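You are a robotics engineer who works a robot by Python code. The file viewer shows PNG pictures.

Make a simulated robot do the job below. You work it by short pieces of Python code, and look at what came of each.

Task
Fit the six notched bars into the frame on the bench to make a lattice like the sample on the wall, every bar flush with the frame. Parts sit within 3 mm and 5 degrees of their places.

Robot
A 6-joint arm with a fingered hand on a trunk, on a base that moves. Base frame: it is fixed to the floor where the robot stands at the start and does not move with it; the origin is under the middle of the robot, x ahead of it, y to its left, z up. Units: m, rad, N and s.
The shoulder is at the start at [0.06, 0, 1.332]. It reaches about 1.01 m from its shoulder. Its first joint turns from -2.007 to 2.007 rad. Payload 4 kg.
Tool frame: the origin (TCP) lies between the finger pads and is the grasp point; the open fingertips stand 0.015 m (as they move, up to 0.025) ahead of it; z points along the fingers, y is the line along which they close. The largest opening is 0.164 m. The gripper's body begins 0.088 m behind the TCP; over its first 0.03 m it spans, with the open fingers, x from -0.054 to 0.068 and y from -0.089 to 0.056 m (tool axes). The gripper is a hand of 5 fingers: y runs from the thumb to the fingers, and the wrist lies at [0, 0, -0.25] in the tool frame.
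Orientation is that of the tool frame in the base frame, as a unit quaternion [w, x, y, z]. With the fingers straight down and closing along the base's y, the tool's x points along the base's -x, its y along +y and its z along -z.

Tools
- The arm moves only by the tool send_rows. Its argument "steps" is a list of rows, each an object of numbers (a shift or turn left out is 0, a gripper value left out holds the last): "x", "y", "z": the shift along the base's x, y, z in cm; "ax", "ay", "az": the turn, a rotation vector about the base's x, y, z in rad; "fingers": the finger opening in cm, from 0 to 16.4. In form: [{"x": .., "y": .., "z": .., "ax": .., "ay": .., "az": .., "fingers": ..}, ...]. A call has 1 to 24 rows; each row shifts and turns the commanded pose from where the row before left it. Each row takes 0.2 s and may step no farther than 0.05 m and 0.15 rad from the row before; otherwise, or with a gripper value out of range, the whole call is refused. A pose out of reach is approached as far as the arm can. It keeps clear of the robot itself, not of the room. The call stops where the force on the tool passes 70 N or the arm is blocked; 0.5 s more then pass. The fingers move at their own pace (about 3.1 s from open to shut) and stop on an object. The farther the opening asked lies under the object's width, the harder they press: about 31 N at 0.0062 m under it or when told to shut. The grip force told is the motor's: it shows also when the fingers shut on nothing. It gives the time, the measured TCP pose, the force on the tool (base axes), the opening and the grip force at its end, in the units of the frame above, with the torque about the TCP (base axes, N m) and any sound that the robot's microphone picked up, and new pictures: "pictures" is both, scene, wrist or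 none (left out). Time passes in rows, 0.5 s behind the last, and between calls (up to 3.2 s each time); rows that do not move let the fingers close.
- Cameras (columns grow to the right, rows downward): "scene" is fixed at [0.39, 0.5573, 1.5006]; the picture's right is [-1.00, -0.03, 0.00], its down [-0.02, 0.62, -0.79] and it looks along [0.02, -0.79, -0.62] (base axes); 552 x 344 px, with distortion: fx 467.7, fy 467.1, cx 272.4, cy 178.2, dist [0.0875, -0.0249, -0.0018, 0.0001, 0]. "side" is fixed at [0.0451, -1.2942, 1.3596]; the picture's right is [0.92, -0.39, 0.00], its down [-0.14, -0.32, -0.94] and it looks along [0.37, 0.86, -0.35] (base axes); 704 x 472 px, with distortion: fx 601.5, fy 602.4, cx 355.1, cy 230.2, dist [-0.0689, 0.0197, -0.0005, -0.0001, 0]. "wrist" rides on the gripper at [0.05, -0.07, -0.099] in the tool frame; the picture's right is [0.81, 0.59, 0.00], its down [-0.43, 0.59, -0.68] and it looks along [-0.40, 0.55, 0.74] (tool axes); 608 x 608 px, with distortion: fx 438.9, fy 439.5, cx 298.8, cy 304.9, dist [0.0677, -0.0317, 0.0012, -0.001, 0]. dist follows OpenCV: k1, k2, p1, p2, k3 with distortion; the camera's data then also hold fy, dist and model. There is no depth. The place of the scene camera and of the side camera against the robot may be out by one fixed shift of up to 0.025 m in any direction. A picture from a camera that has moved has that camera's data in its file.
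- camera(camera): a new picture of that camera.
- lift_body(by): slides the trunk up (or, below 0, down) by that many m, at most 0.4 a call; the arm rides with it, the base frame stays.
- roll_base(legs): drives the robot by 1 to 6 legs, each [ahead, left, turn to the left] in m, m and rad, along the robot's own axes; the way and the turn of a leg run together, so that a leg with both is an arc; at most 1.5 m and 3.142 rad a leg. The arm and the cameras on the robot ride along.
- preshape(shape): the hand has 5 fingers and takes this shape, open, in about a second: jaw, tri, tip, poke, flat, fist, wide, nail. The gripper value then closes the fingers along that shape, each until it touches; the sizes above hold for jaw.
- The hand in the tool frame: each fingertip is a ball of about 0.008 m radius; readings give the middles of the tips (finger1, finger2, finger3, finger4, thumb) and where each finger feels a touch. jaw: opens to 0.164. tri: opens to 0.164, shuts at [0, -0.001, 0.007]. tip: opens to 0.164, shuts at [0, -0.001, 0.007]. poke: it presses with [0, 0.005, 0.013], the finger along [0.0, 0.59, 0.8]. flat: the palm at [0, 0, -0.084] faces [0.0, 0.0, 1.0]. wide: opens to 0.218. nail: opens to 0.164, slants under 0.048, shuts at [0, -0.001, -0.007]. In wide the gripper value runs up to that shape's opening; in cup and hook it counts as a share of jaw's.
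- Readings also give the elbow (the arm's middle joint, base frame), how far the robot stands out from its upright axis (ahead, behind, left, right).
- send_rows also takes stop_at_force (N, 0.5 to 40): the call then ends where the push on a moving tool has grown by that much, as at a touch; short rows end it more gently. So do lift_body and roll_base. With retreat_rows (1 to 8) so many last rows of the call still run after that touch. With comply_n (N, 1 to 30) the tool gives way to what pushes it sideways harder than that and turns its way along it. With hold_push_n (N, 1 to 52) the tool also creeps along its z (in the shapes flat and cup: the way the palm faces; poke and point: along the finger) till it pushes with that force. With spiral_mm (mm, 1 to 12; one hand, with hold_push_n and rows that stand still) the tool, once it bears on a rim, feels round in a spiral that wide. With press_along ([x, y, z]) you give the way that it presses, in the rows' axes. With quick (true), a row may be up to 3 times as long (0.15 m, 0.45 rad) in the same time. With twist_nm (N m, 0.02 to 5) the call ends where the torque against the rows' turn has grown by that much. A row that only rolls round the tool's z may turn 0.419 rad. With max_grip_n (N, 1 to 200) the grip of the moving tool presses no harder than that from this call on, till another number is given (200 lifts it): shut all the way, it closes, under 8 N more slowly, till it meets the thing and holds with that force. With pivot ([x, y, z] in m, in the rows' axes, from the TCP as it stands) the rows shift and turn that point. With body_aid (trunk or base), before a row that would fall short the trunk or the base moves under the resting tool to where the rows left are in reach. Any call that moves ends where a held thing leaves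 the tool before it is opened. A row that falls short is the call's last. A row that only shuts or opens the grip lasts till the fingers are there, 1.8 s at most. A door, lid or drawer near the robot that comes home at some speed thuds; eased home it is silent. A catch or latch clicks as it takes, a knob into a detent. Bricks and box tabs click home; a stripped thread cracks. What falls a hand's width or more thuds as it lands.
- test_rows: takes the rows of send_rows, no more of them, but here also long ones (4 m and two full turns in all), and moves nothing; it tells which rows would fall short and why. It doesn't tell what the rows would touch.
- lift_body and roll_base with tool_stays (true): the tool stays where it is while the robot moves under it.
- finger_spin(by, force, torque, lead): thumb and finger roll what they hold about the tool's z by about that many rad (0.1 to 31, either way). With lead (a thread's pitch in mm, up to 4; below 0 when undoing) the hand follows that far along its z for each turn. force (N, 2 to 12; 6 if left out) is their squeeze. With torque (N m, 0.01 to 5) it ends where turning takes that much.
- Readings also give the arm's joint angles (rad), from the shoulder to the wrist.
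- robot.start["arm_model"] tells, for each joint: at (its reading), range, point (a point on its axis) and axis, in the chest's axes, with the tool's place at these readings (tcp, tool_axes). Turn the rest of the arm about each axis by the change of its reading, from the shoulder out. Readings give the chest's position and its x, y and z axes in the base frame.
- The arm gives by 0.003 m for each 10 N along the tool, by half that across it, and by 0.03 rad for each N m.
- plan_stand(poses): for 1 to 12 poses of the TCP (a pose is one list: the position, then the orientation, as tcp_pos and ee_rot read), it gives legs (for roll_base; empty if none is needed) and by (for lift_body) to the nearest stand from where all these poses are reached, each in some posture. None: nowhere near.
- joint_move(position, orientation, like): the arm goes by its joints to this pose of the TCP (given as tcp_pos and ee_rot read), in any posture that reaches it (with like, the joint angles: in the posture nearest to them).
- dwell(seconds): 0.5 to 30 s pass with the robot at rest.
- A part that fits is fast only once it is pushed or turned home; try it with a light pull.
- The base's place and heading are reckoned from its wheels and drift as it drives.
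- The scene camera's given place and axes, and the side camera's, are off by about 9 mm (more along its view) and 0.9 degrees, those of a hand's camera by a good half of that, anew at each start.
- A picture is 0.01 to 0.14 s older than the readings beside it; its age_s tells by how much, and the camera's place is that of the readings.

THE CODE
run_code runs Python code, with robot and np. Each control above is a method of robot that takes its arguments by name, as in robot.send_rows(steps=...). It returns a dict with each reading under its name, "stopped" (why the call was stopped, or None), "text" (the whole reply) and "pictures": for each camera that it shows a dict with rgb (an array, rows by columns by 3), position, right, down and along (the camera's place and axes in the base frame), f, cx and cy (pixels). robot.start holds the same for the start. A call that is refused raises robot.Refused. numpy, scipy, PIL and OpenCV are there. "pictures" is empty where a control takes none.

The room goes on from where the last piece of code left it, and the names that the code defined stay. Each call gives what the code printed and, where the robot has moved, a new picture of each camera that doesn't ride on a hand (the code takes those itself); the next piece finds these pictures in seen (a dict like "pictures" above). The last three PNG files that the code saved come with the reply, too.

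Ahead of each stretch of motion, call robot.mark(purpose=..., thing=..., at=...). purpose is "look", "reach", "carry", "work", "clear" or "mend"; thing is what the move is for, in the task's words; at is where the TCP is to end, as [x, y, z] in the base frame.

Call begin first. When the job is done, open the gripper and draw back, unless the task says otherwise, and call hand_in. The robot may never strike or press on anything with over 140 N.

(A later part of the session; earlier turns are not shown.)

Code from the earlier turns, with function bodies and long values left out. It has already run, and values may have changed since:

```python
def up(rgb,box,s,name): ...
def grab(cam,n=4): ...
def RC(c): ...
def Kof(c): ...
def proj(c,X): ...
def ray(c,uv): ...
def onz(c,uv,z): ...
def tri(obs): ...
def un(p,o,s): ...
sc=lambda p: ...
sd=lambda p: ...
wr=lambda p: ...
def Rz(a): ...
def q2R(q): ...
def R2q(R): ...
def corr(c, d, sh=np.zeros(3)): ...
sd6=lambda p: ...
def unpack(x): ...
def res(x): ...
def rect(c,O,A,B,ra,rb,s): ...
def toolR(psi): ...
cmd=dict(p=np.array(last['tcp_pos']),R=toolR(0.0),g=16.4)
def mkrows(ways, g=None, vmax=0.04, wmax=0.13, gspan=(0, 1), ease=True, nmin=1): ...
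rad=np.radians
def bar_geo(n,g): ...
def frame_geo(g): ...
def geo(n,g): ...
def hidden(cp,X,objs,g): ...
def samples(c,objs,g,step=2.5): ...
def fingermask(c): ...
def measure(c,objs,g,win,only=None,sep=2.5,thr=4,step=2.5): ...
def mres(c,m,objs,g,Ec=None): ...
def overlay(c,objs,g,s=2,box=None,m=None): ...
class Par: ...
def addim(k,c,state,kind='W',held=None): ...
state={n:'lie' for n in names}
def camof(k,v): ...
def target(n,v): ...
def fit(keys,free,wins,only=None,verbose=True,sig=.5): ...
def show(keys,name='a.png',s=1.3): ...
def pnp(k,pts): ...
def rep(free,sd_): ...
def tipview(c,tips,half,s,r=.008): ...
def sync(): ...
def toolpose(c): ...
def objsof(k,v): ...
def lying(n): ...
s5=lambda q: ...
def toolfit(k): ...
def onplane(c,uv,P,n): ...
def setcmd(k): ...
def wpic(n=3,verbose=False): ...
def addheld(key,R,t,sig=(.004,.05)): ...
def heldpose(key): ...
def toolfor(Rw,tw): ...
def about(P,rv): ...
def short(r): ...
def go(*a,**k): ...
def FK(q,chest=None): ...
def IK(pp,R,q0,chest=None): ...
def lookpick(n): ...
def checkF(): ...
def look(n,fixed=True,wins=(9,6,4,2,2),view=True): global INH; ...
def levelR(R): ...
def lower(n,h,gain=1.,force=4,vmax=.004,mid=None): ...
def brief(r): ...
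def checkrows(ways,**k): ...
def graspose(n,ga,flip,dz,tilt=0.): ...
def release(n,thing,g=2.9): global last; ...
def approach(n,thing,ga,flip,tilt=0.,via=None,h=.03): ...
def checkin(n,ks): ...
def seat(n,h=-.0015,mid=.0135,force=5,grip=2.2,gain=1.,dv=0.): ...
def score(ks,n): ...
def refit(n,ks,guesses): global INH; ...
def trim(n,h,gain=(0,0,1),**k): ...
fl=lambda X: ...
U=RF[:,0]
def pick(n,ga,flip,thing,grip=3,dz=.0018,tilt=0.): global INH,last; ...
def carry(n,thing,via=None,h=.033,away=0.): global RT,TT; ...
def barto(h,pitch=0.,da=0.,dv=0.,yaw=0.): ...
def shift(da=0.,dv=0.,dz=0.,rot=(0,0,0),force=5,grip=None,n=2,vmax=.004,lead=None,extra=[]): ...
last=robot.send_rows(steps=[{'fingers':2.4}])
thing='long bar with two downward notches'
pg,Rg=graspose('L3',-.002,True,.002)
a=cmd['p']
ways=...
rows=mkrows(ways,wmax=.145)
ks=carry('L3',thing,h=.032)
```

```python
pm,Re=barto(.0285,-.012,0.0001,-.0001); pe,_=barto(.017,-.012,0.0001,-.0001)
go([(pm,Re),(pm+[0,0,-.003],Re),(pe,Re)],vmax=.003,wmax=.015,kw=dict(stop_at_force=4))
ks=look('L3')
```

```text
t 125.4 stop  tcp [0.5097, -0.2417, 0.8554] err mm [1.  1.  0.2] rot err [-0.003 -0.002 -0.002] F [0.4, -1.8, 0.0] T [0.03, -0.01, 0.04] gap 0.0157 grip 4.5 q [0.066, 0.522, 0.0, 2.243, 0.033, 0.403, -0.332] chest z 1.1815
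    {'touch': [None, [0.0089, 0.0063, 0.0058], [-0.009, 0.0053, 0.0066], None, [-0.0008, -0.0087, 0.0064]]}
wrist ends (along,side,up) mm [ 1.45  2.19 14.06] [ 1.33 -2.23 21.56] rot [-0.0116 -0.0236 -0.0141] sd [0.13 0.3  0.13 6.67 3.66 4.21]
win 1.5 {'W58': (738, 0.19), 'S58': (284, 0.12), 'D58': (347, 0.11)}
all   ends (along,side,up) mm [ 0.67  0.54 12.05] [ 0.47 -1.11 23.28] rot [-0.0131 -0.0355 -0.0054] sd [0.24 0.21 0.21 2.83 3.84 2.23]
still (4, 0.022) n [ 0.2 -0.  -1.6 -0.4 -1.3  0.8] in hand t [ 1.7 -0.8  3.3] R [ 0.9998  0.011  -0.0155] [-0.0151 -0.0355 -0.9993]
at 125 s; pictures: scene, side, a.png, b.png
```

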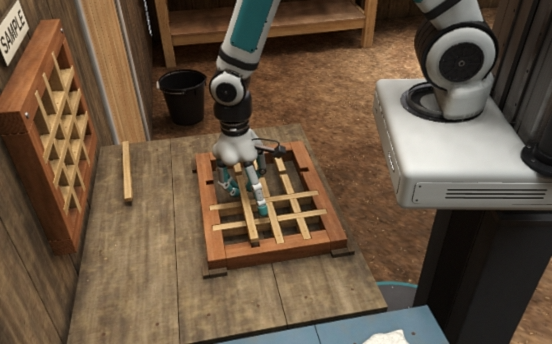

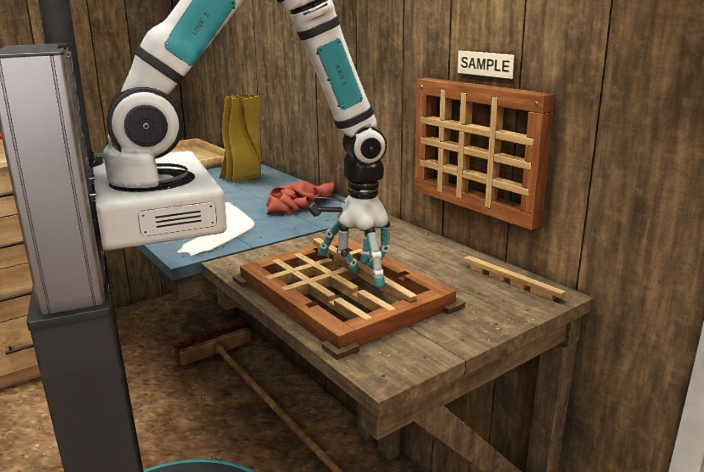

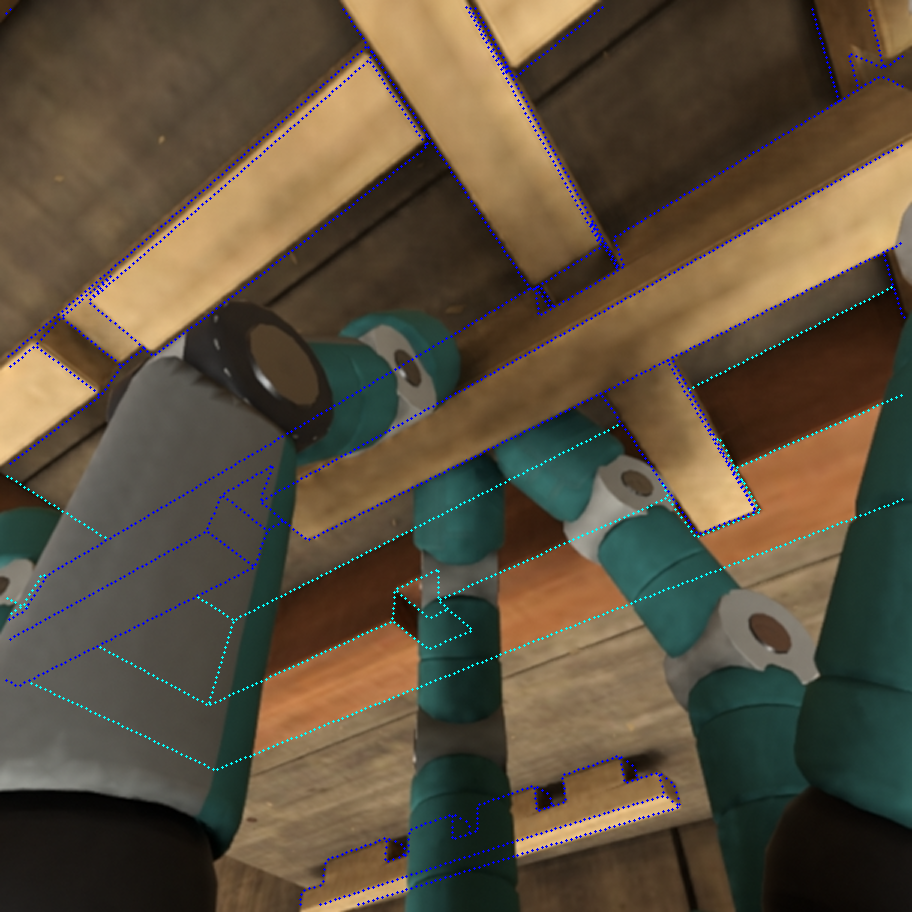

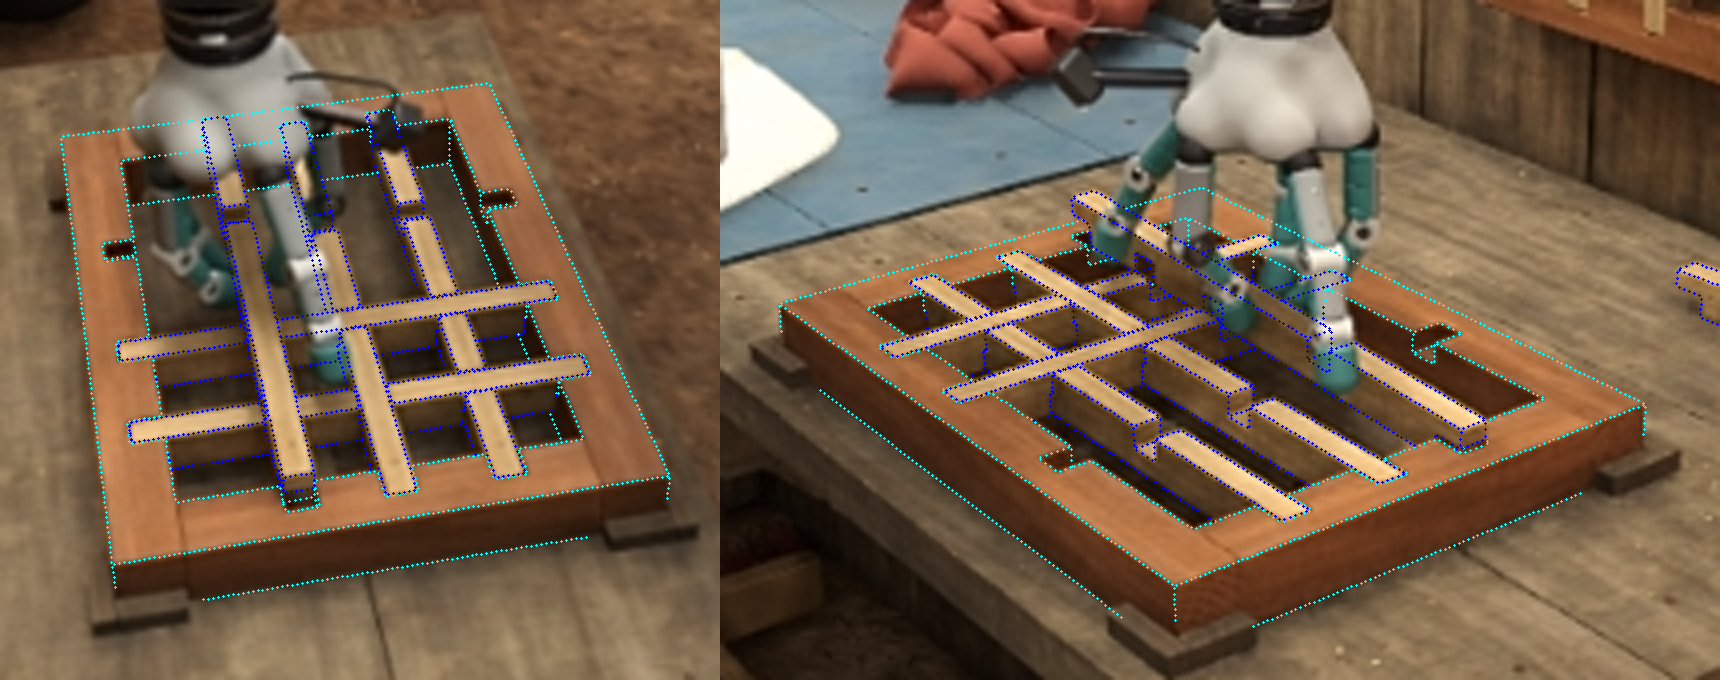

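```python
shift(da=-.0011,dv=.0001,dz=0,rot=(0,.006,.003),n=3,extra=[{}])
ks=look('L3')
```

```text
t 126.4 stop  tcp [0.5095, -0.242, 0.8554] err mm [ 0.6  1.3 -0.4] rot err [ 0.002  0.002 -0.006] F [-0.4, -0.4, -1.1] T [-0.01, 0.0, 0.03] gap 0.0157 grip 4.4 q [0.066, 0.522, 0.0, 2.243, 0.033, 0.403, -0.333] chest z 1.1815
    {'touch': [None, [0.0088, 0.0069, 0.0055], [-0.0096, 0.0058, 0.0074], None, [-0.0001, -0.0089, 0.0072]]}
[[0.0969, -0.0304, 0.0019], [0.0096, 0.0124, 0.0067], [-0.0088, 0.0147, 0.0066], [-0.0962, -0.031, 0.002], [-0.0003, -0.0149, 0.0071]]
wrist ends (along,side,up) mm [ 1.37  1.98 13.64] [ 1.25 -1.47 21.78] rot [-0.0055 -0.0257 -0.011 ] sd [0.14 0.29 0.13 6.32 3.57 3.94]
win 1.5 {'W59': (734, 0.22), 'S59': (281, 0.12), 'D59': (346, 0.12)}
all   ends (along,side,up) mm [ 0.91  0.93 12.22] [ 0.71 -0.48 23.26] rot [-0.0074 -0.0349 -0.0046] sd [0.24 0.22 0.21 3.03 3.82 2.4 ]
still (4, 0.029) n [ 0.2 -0.2 -1.9  0.2 -1.6  0.3] in hand t [ 2.  -0.7  3.4] R [ 0.9998  0.01   -0.0147] [-0.0144 -0.0295 -0.9995]
at 126 s; pictures: scene, side, a.png, b.png
```

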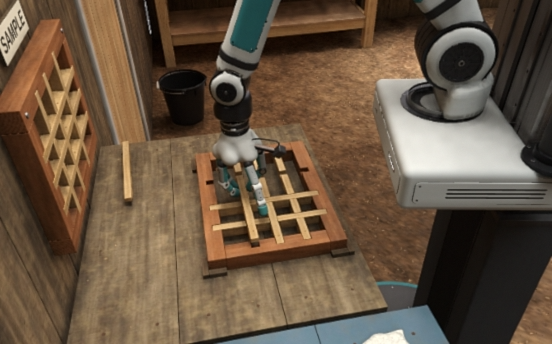

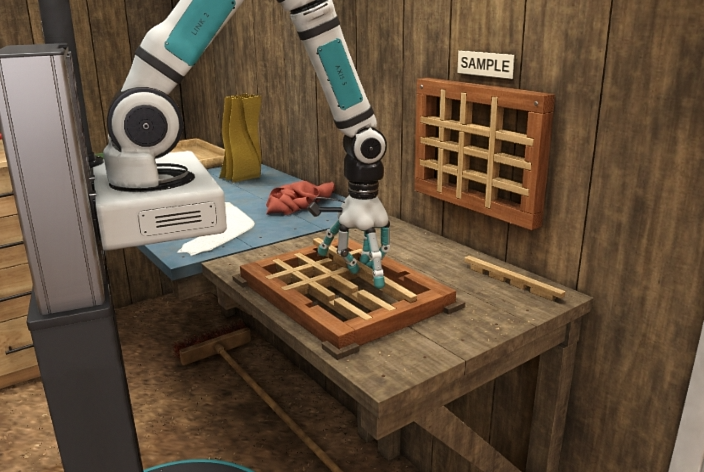

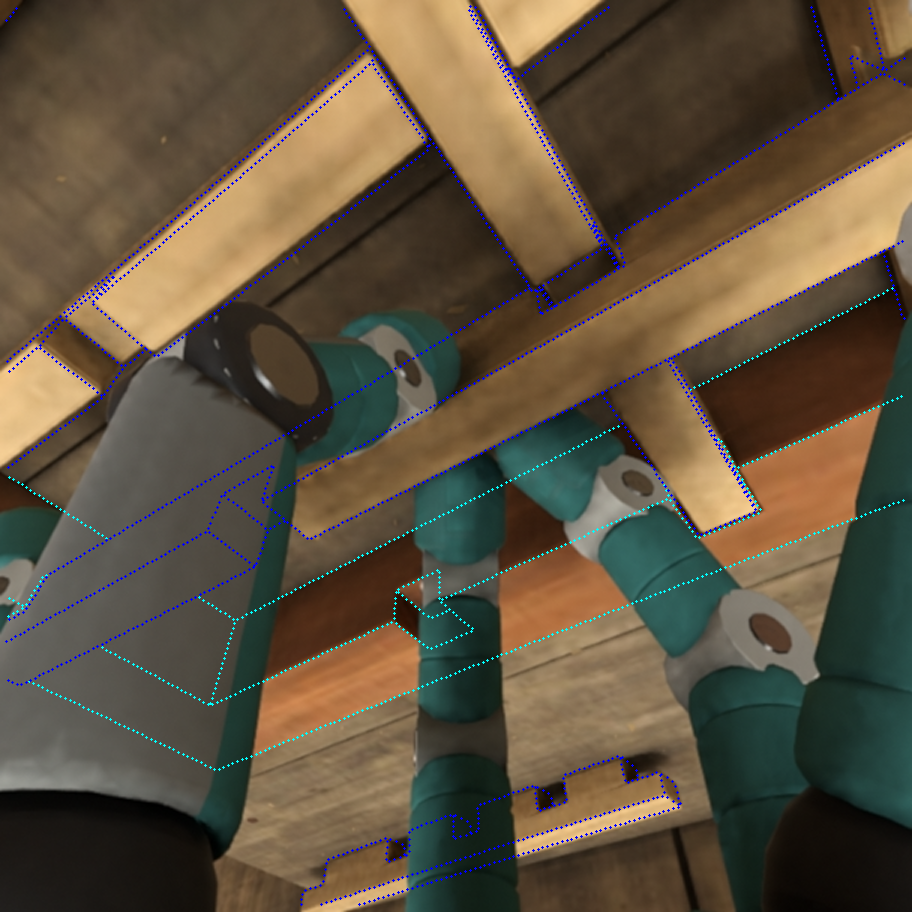

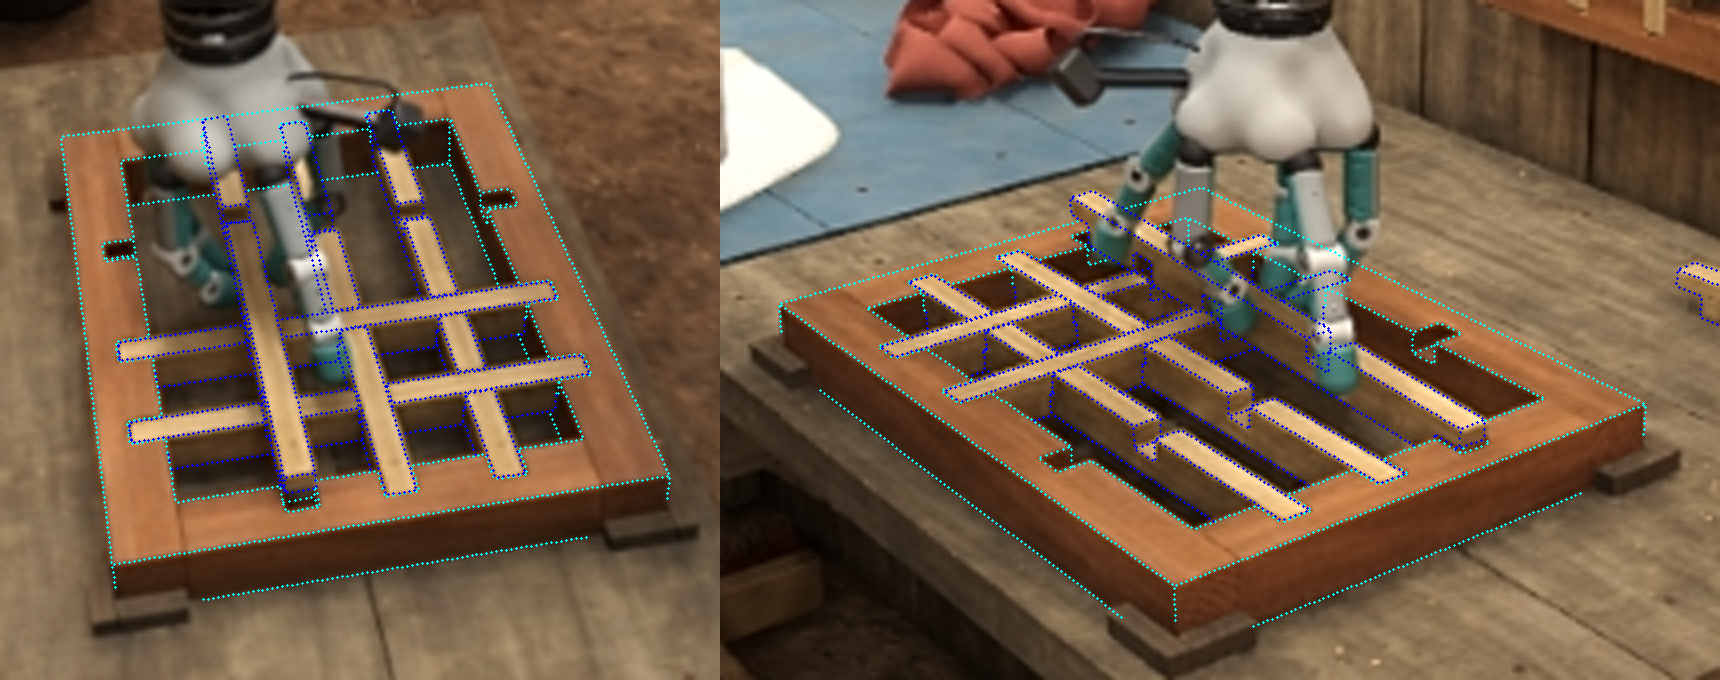

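```python
shift(da=-.0013,dv=-.0002,dz=0,n=3,extra=[{}])
ks=look('L3')
```

```text
t 127.4 stop  tcp [0.5103, -0.2431, 0.8562] err mm [1.6 0.5 0.3] rot err [-0.004  0.001 -0.002] F [0.5, 1.3, -0.6] T [0.02, -0.02, -0.02] gap 0.0158 grip 4.2 q [0.07, 0.522, 0.0, 2.243, 0.033, 0.403, -0.337] chest z 1.1815
    {'touch': [None, [0.0099, 0.0064, 0.0055], [-0.0084, 0.0067, 0.0065], None, [-0.0007, -0.0094, 0.0065]]}
[[0.0969, -0.0304, 0.0019], [0.0103, 0.0138, 0.0063], [-0.0088, 0.0147, 0.0066], [-0.0962, -0.031, 0.002], [-0.0003, -0.0149, 0.0071]]
wrist ends (along,side,up) mm [ 0.12 -0.12 14.7 ] [ 0.06  1.09 20.57] rot [-0.     -0.0185  0.0038] sd [0.11 0.16 0.12 4.22 3.   2.48]
win 1.5 {'W60': (758, 0.17), 'S60': (287, 0.11), 'D60': (349, 0.11)}
all   ends (along,side,up) mm [-0.25 -0.68 14.02] [-0.33  1.23 20.94] rot [-0.0007 -0.0219  0.006 ] sd [0.22 0.18 0.2  2.69 3.3  2.12]
still (4, 0.039) n [-0.5 -1.3 -1.8 -0.9 -0.3  0.2] in hand t [ 2.2 -0.5  3.6] R [ 1.      0.0003 -0.0011] [-0.0011 -0.0233 -0.9997]
at 127 s; pictures: scene, side, a.png, b.png
```

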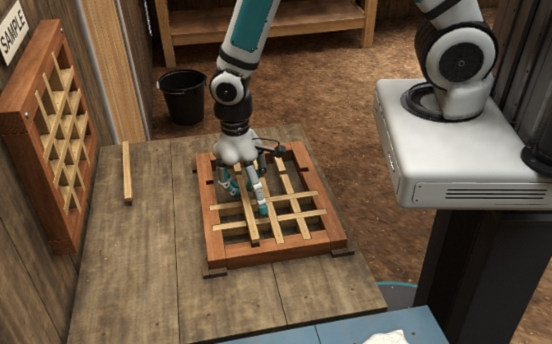

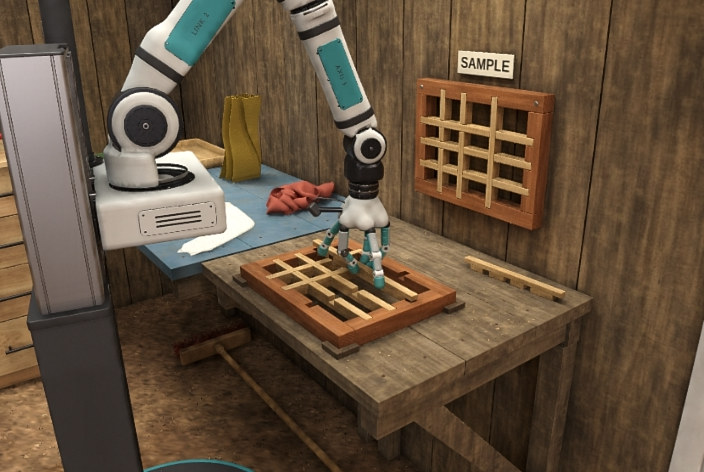

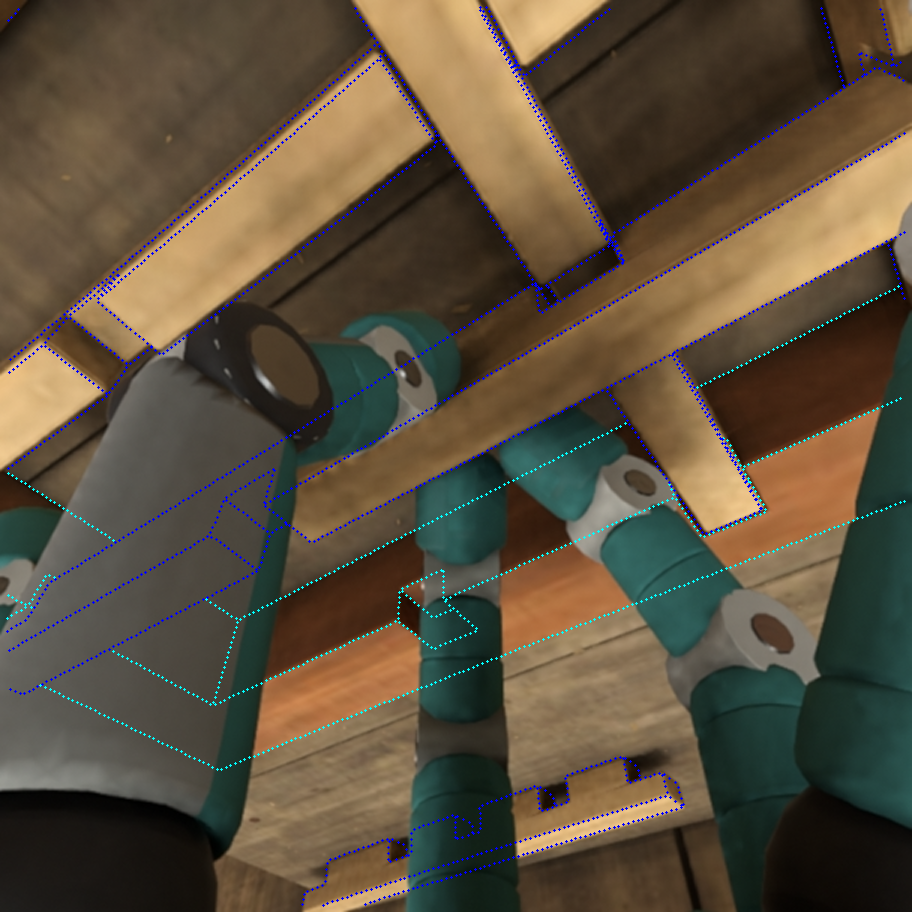

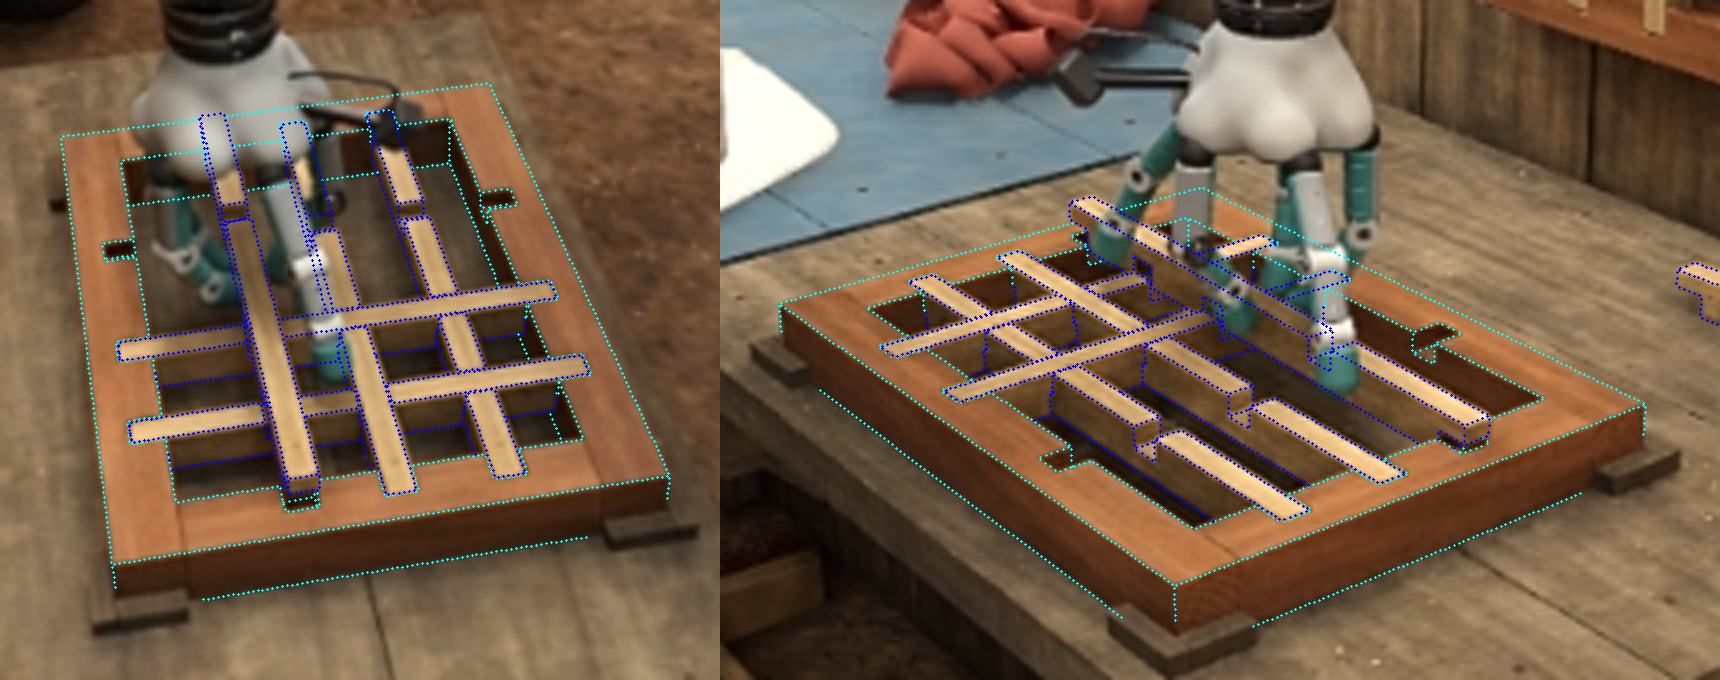

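```python
shift(da=.0001,dv=-.0003,dz=-.0045,rot=(0,0,-.0055),lead=-.0002,vmax=.0015)
ks=look('L3')
```

```text
t 128.7 stop  tcp [0.5098, -0.2432, 0.8516] err mm [1.3 0.4 0.3] rot err [-0.001  0.003  0.002] F [-0.6, 1.5, -1.9] T [0.03, -0.01, -0.03] gap 0.0158 grip 4.6 q [0.07, 0.536, 0.0, 2.238, 0.033, 0.396, -0.337] chest z 1.1815
    {'touch': [None, [0.0101, 0.0066, 0.0058], [-0.0079, 0.0076, 0.0071], None, [0.0, -0.0085, 0.0075]]}
[[0.0969, -0.0304, 0.0019], [0.0103, 0.0138, 0.0063], [-0.009, 0.013, 0.0057], [-0.0962, -0.031, 0.002], [-0.0003, -0.0149, 0.0071]]
wrist ends (along,side,up) mm [ 0.62 -0.62 14.92] [ 0.59  0.02 11.12] rot [0.0142 0.012  0.0019] sd [0.11 0.2  0.12 4.96 2.95 2.93]
win 1.5 {'W61': (747, 0.15), 'S61': (281, 0.12), 'D61': (352, 0.11)}
all   ends (along,side,up) mm [ 0.31 -1.23 13.98] [ 0.3   0.65 12.16] rot [0.0125 0.0058 0.0059] sd [0.2  0.17 0.19 2.76 3.27 2.16]
still (4, 0.034) n [-0.3 -0.3 -1.5  0.  -0.5 -0.4] in hand t [ 2.6 -0.6  3.5] R [ 0.9997 -0.0008  0.0251] [ 0.0251 -0.0105 -0.9996]
at 129 s; pictures: scene, side, a.png, b.png
```

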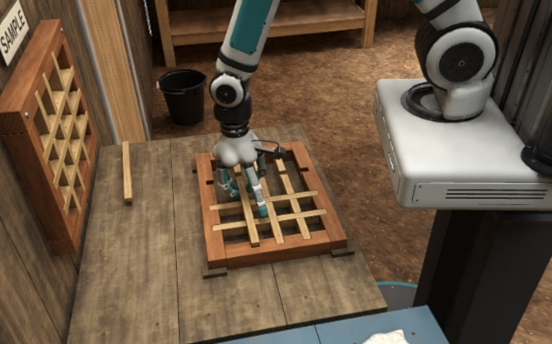

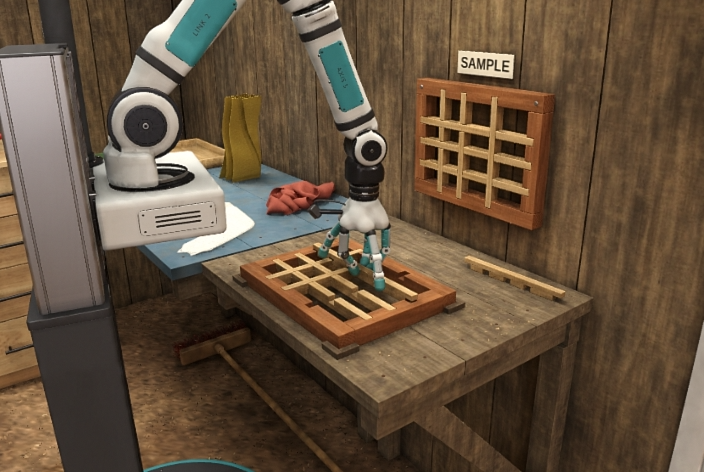

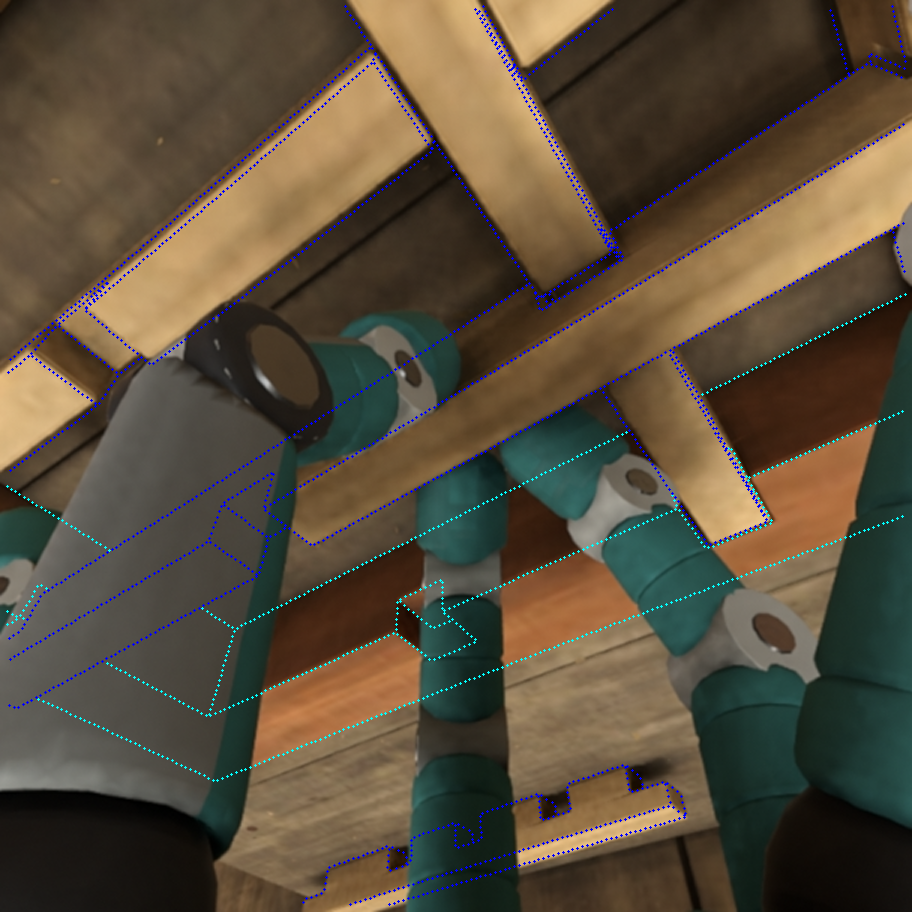

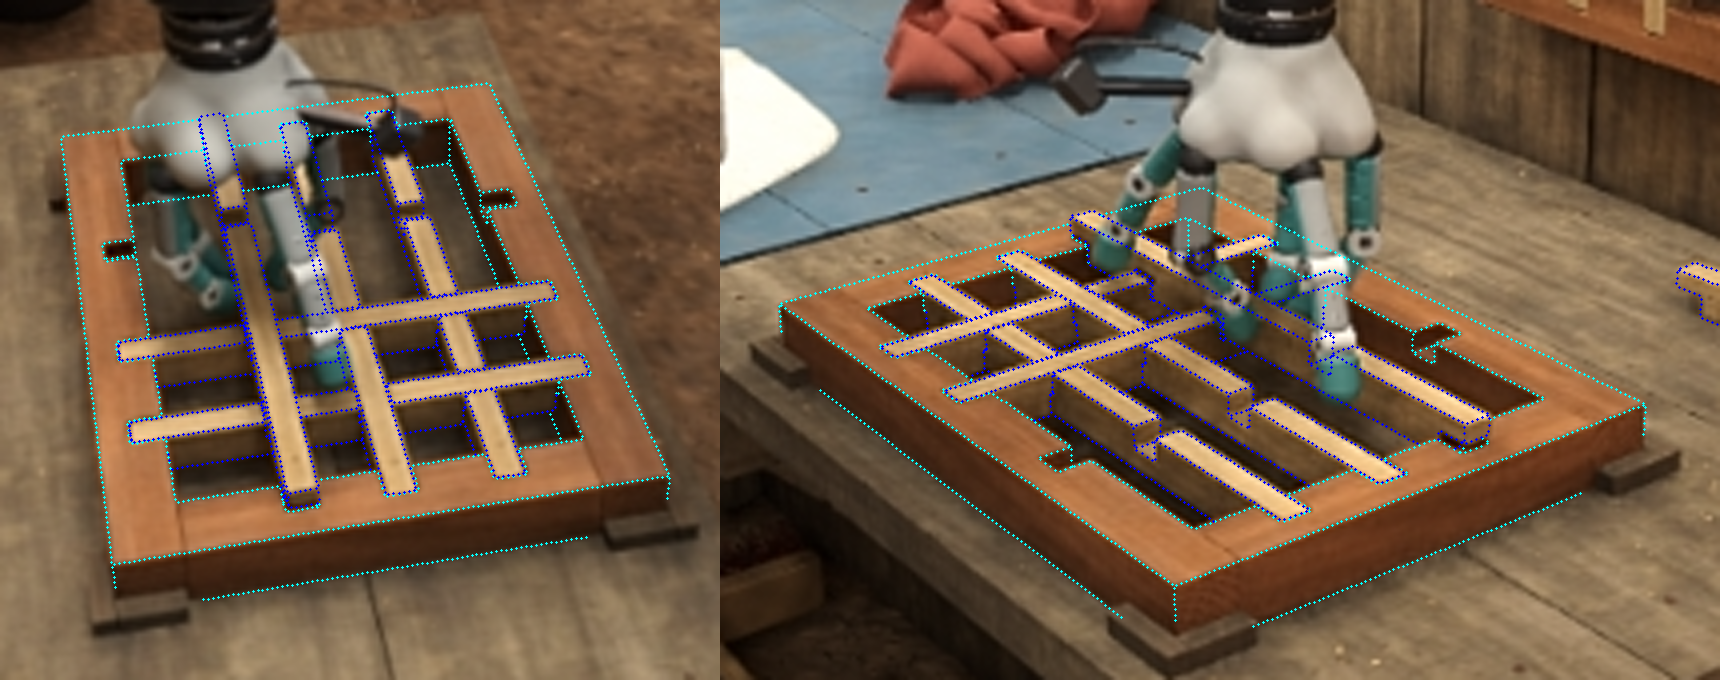

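```python
shift(da=.0007,dv=.0001,dz=.0003,rot=(0,0,-.005),n=3,extra=[{}])
ks=look('L3')
```

```text
t 129.7 stop  tcp [0.5098, -0.2428, 0.8517] err mm [ 1.2 -0.   0. ] rot err [-0.002  0.     0.004] F [0.5, 0.2, -0.7] T [0.01, -0.02, -0.02] gap 0.0157 grip 5.0 q [0.068, 0.534, 0.0, 2.239, 0.033, 0.394, -0.335] chest z 1.1815
    {'touch': [None, [0.0099, 0.0075, 0.0058], [-0.0087, 0.0068, 0.0074], None, [0.0001, -0.0094, 0.0075]]}
[[0.0969, -0.0304, 0.0019], [0.0103, 0.0138, 0.0063], [-0.0088, 0.0134, 0.0074], [-0.0962, -0.031, 0.002], [-0.0003, -0.0149, 0.0071]]
wrist ends (along,side,up) mm [ 0.81 -1.97 14.  ] [ 0.79  1.08 12.24] rot [0.0067 0.0056 0.0096] sd [0.1  0.19 0.11 4.64 2.92 2.72]
win 1.5 {'W62': (755, 0.14), 'S62': (281, 0.11), 'D62': (352, 0.12)}
all   ends (along,side,up) mm [ 0.44 -2.7  12.77] [ 0.41  1.78 13.5 ] rot [ 0.0047 -0.0023  0.0142] sd [0.21 0.18 0.19 2.93 3.24 2.22]
still (4, 0.031) n [-0.3 -0.3 -1.5  0.  -0.6 -0.3] in hand t [ 2.3 -0.5  3.6] R [ 0.9998 -0.009   0.0168] [ 0.0166 -0.0173 -0.9997]
at 130 s; pictures: scene, side, a.png, b.png
```

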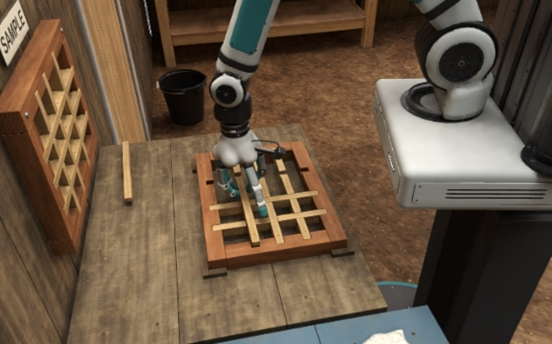

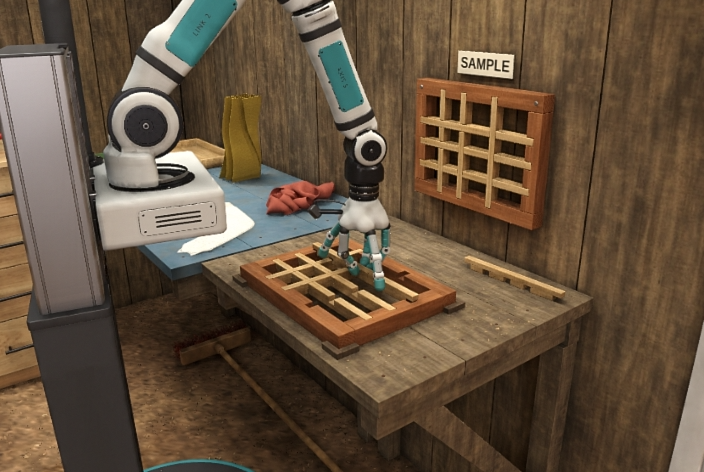

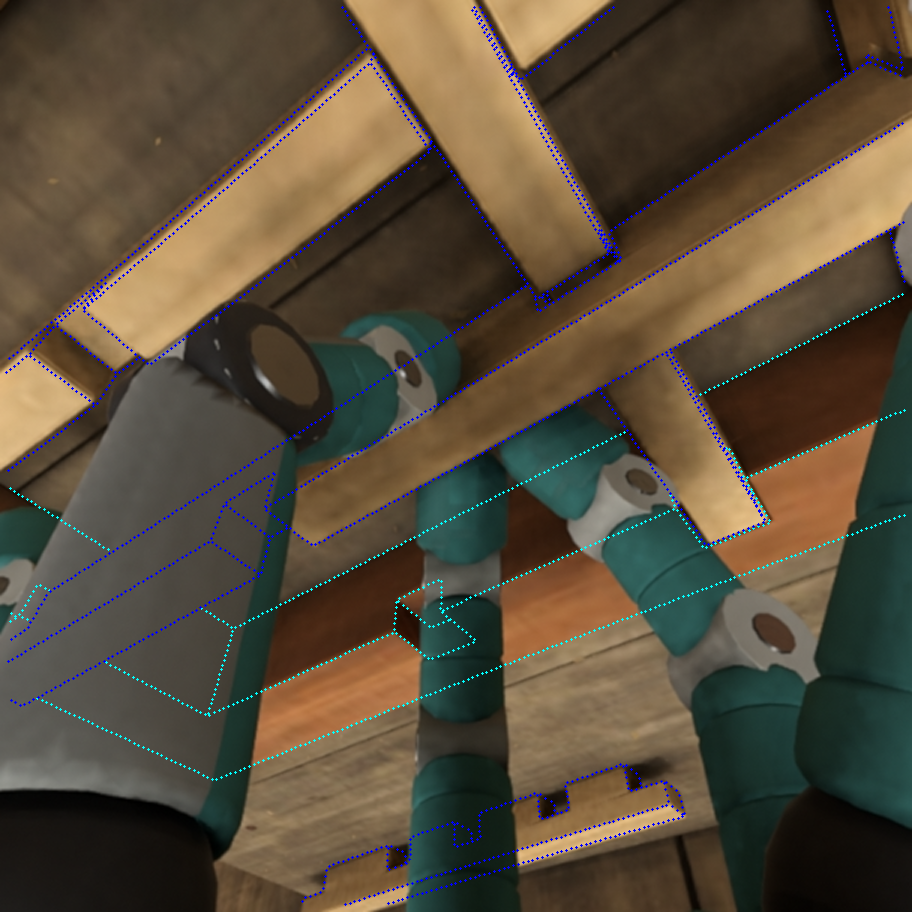

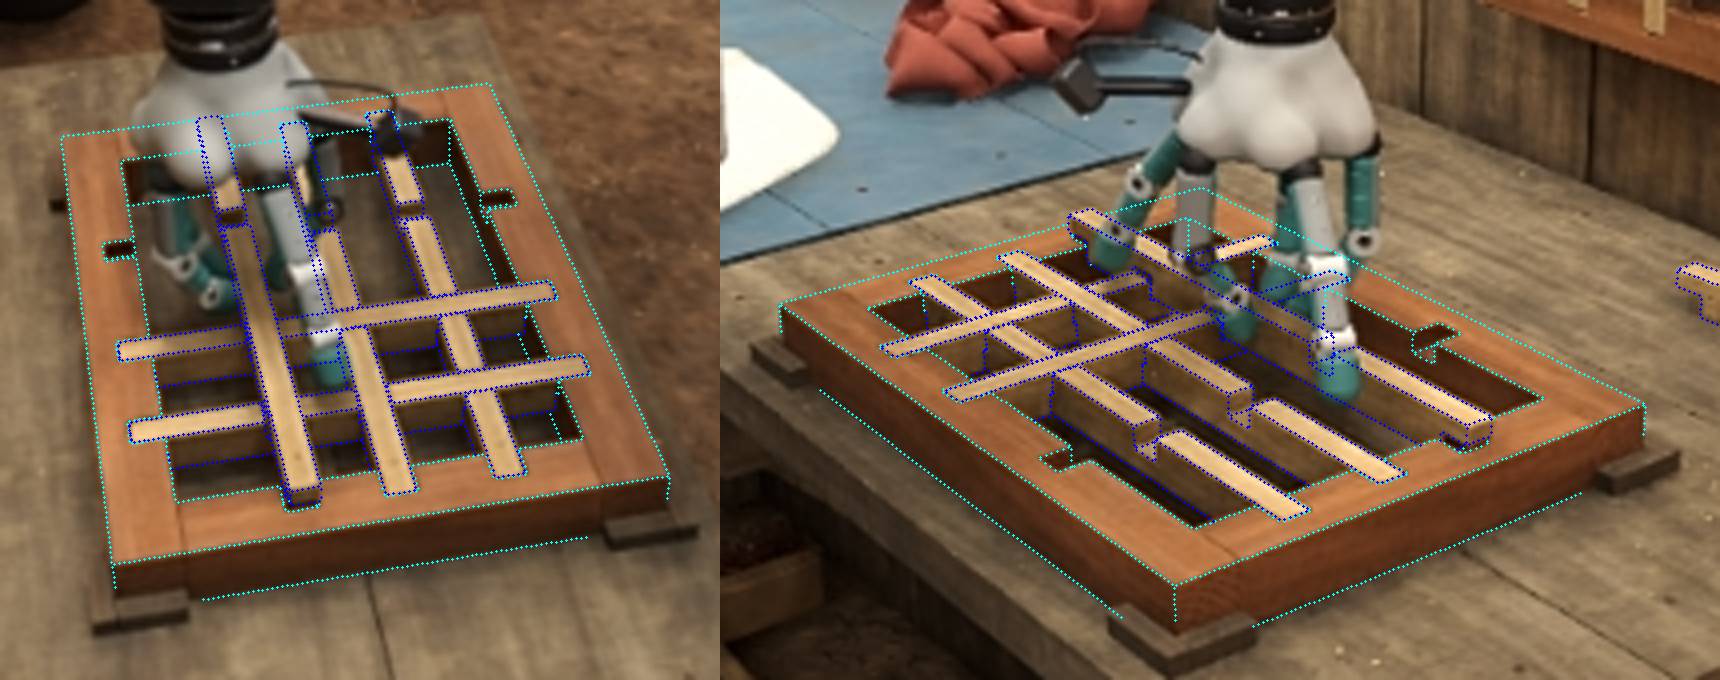

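```python
r=look('L3')
print(last['text'])
```

```text
wrist ends (along,side,up) mm [ 0.77 -2.06 13.84] [ 0.75  1.17 12.39] rot [0.0063 0.0046 0.0102] sd [0.1  0.18 0.11 4.56 2.89 2.68]
win 1.5 {'W63': (756, 0.15), 'S63': (281, 0.11), 'D63': (353, 0.12)}
all   ends (along,side,up) mm [ 0.42 -2.76 12.69] [ 0.39  1.83 13.57] rot [ 0.0044 -0.0027  0.0145] sd [0.21 0.18 0.19 2.9  3.21 2.2 ]
still (4, 0.029) n [-0.2 -0.3 -1.5  0.  -0.5 -0.3] in hand t [ 2.3 -0.5  3.6] R [ 0.9998 -0.0093  0.0163] [ 0.0161 -0.0176 -0.9997]
t: 129.7
tcp_pos: [0.5098, -0.2428, 0.8517]
ee_rot: [-0.014, 0.619, 0.785, -0.004]
wrist_force: [0.5, 0.2, -0.7]
wrist_torque: [0.01, -0.02, -0.02]
finger_gap: 0.0157
grasp_force: 5.0
shape: tri
fingertips: [[0.0969, -0.0304, 0.0019], [0.0103, 0.0138, 0.0063], [-0.0088, 0.0134, 0.0074], [-0.0962, -0.031, 0.002], [-0.0003, -0.0149, 0.0071]]
touch: [-, [0.0099, 0.0075, 0.0058], [-0.0087, 0.0068, 0.0074], -, [0.0001, -0.0094, 0.0075]]
joint angles: [0.068, 0.534, 0.0, 2.239, 0.033, 0.394, -0.335]
elbow: [0.3378, -0.2398, 1.4675]
joints allow a turn about the tool's z of: [3.316, -2.618]
trunk travel left (down, up): [-0.71, 0.28]
robot x, y, heading: [0.061, -0.2231, 0.002]
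stands out: [0.51, 0.333, 0.312, 0.313]
chest position: [0.0631, -0.2193, 1.1815]
chest axes: [[1.0, 0.0012, -0.0014], [-0.0012, 1.0, -0.0007], [0.0014, 0.0007, 1.0]]
at 130 s; pictures: a.png, b.png
```

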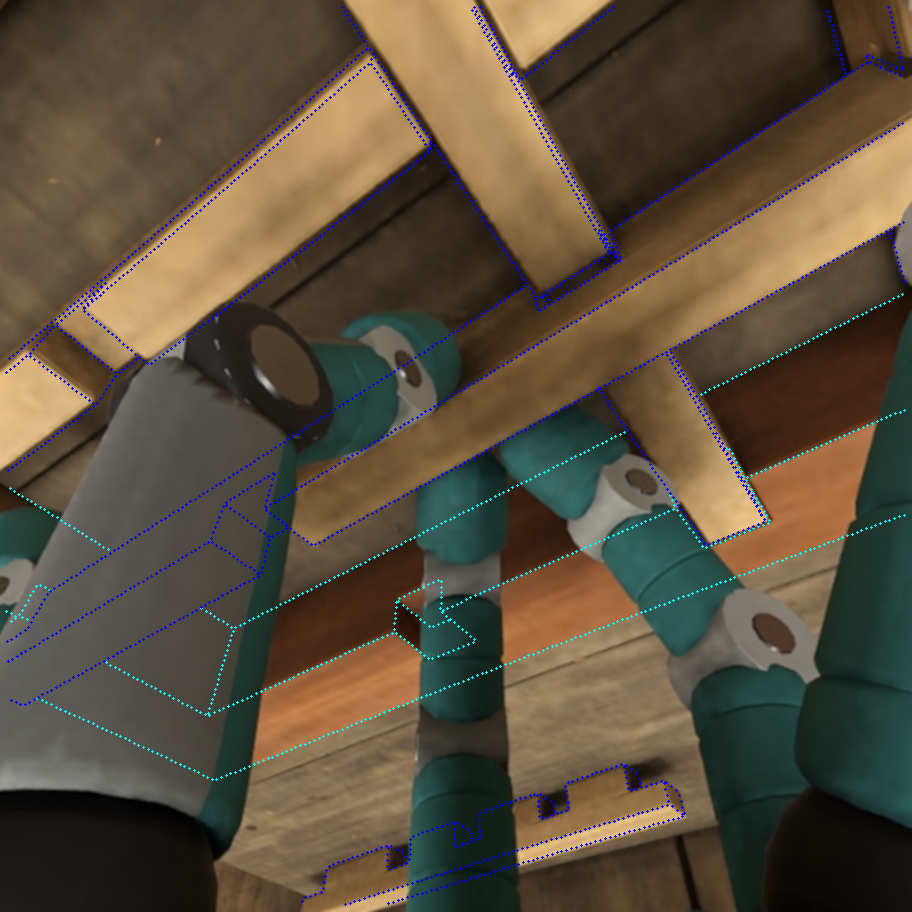

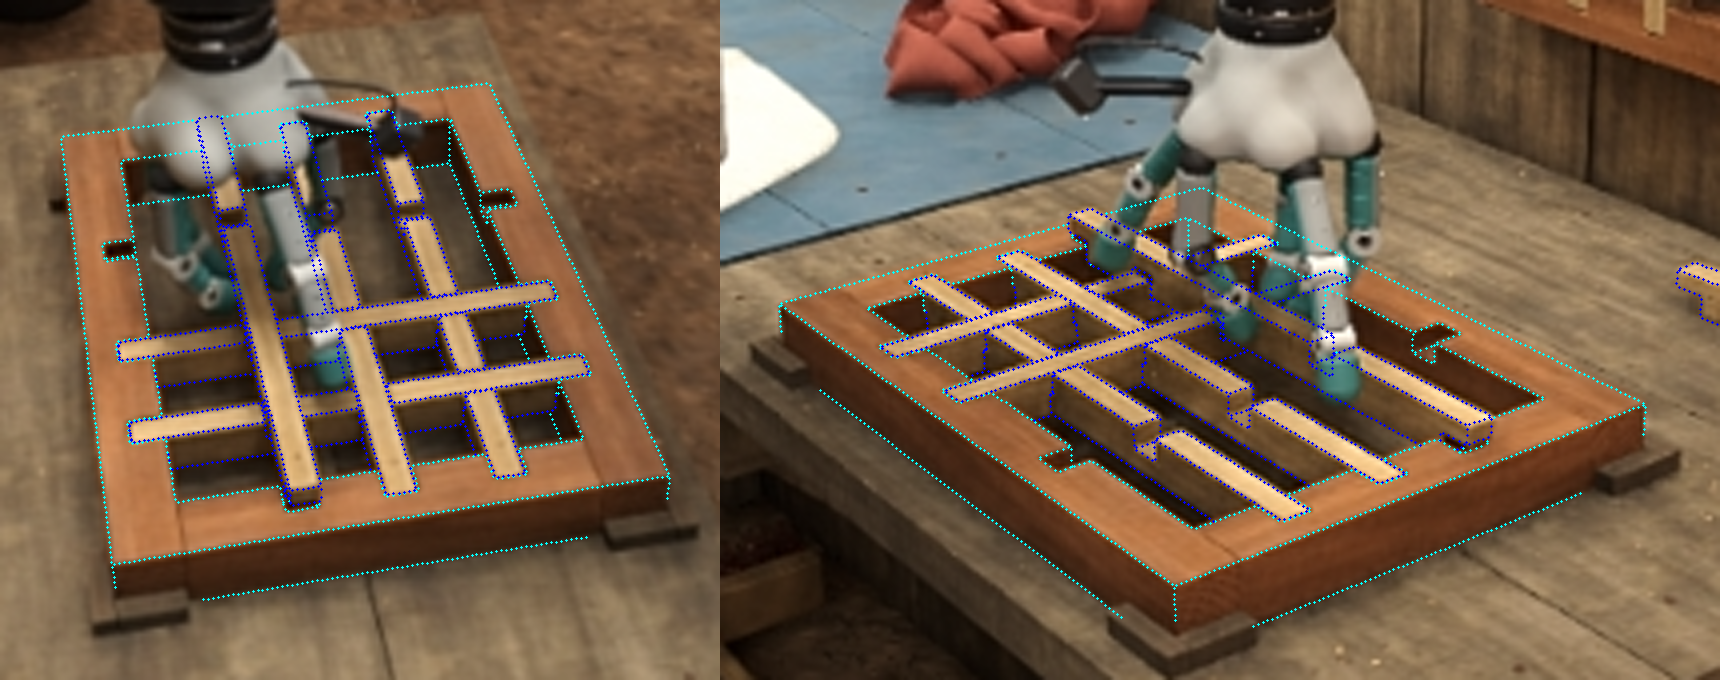

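```python
robot.mark(purpose='carry',thing=thing,at=[0.5098,-0.2428,0.839])
shift(dv=0.0003,rot=(0,0,-0.010),n=2)
print(last['joint_angles'] if 'joint_angles' in last else [k for k in last])
ks=look('L3')
```

```text
t 130.5 stop  tcp [0.5095, -0.2431, 0.8517] err mm [ 0.9 -0.   0.2] rot err [ 0.     0.002 -0.006] F [-0.2, 1.4, -1.2] T [0.01, 0.01, 0.02] gap 0.0158 grip 4.3 q [0.07, 0.534, 0.0, 2.239, 0.031, 0.396, -0.316] chest z 1.1815
    {'touch': [None, [0.0099, 0.0072, 0.0061], [-0.0092, 0.0064, 0.0056], None, [0.0, -0.0093, 0.0064]]}
[[0.0969, -0.0304, 0.0019], [0.0103, 0.0138, 0.0063], [-0.0085, 0.014, 0.0063], [-0.0962, -0.031, 0.002], [-0.0003, -0.0149, 0.0071]]
['stopped', 'text', 't', 'tcp_pos', 'ee_rot', 'wrist_force', 'wrist_torque', 'finger_gap', 'grasp_force', 'shape', 'fingertips', 'touch', 'joint angles', 'elbow', "joints allow a turn about the tool's z of", 'trunk travel left (down, up)', 'robot x, y, heading', 'stands out', 'chest position', 'chest axes', 'pictures']
wrist ends (along,side,up) mm [ 0.37 -1.44 13.47] [ 0.36  1.05 12.67] rot [0.0054 0.0025 0.0078] sd [0.1  0.19 0.1  4.72 2.81 2.71]
win 1.5 {'W64': (754, 0.13), 'S64': (282, 0.12), 'D64': (348, 0.12)}
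all   ends (along,side,up) mm [ 0.1  -2.01 12.57] [ 0.08  1.6  13.64] rot [ 0.004  -0.0034  0.0114] sd [0.23 0.19 0.2  2.9  3.14 2.2 ]
still (4, 0.022) n [-0.7 -2.  -1.6 -0.2 -0.4  2.5] in hand t [ 2.4 -0.5  3.7] R [ 0.9996 -0.0213  0.0162] [ 0.0158 -0.0209 -0.9997]
at 130 s; pictures: scene, side, a.png, b.png
```

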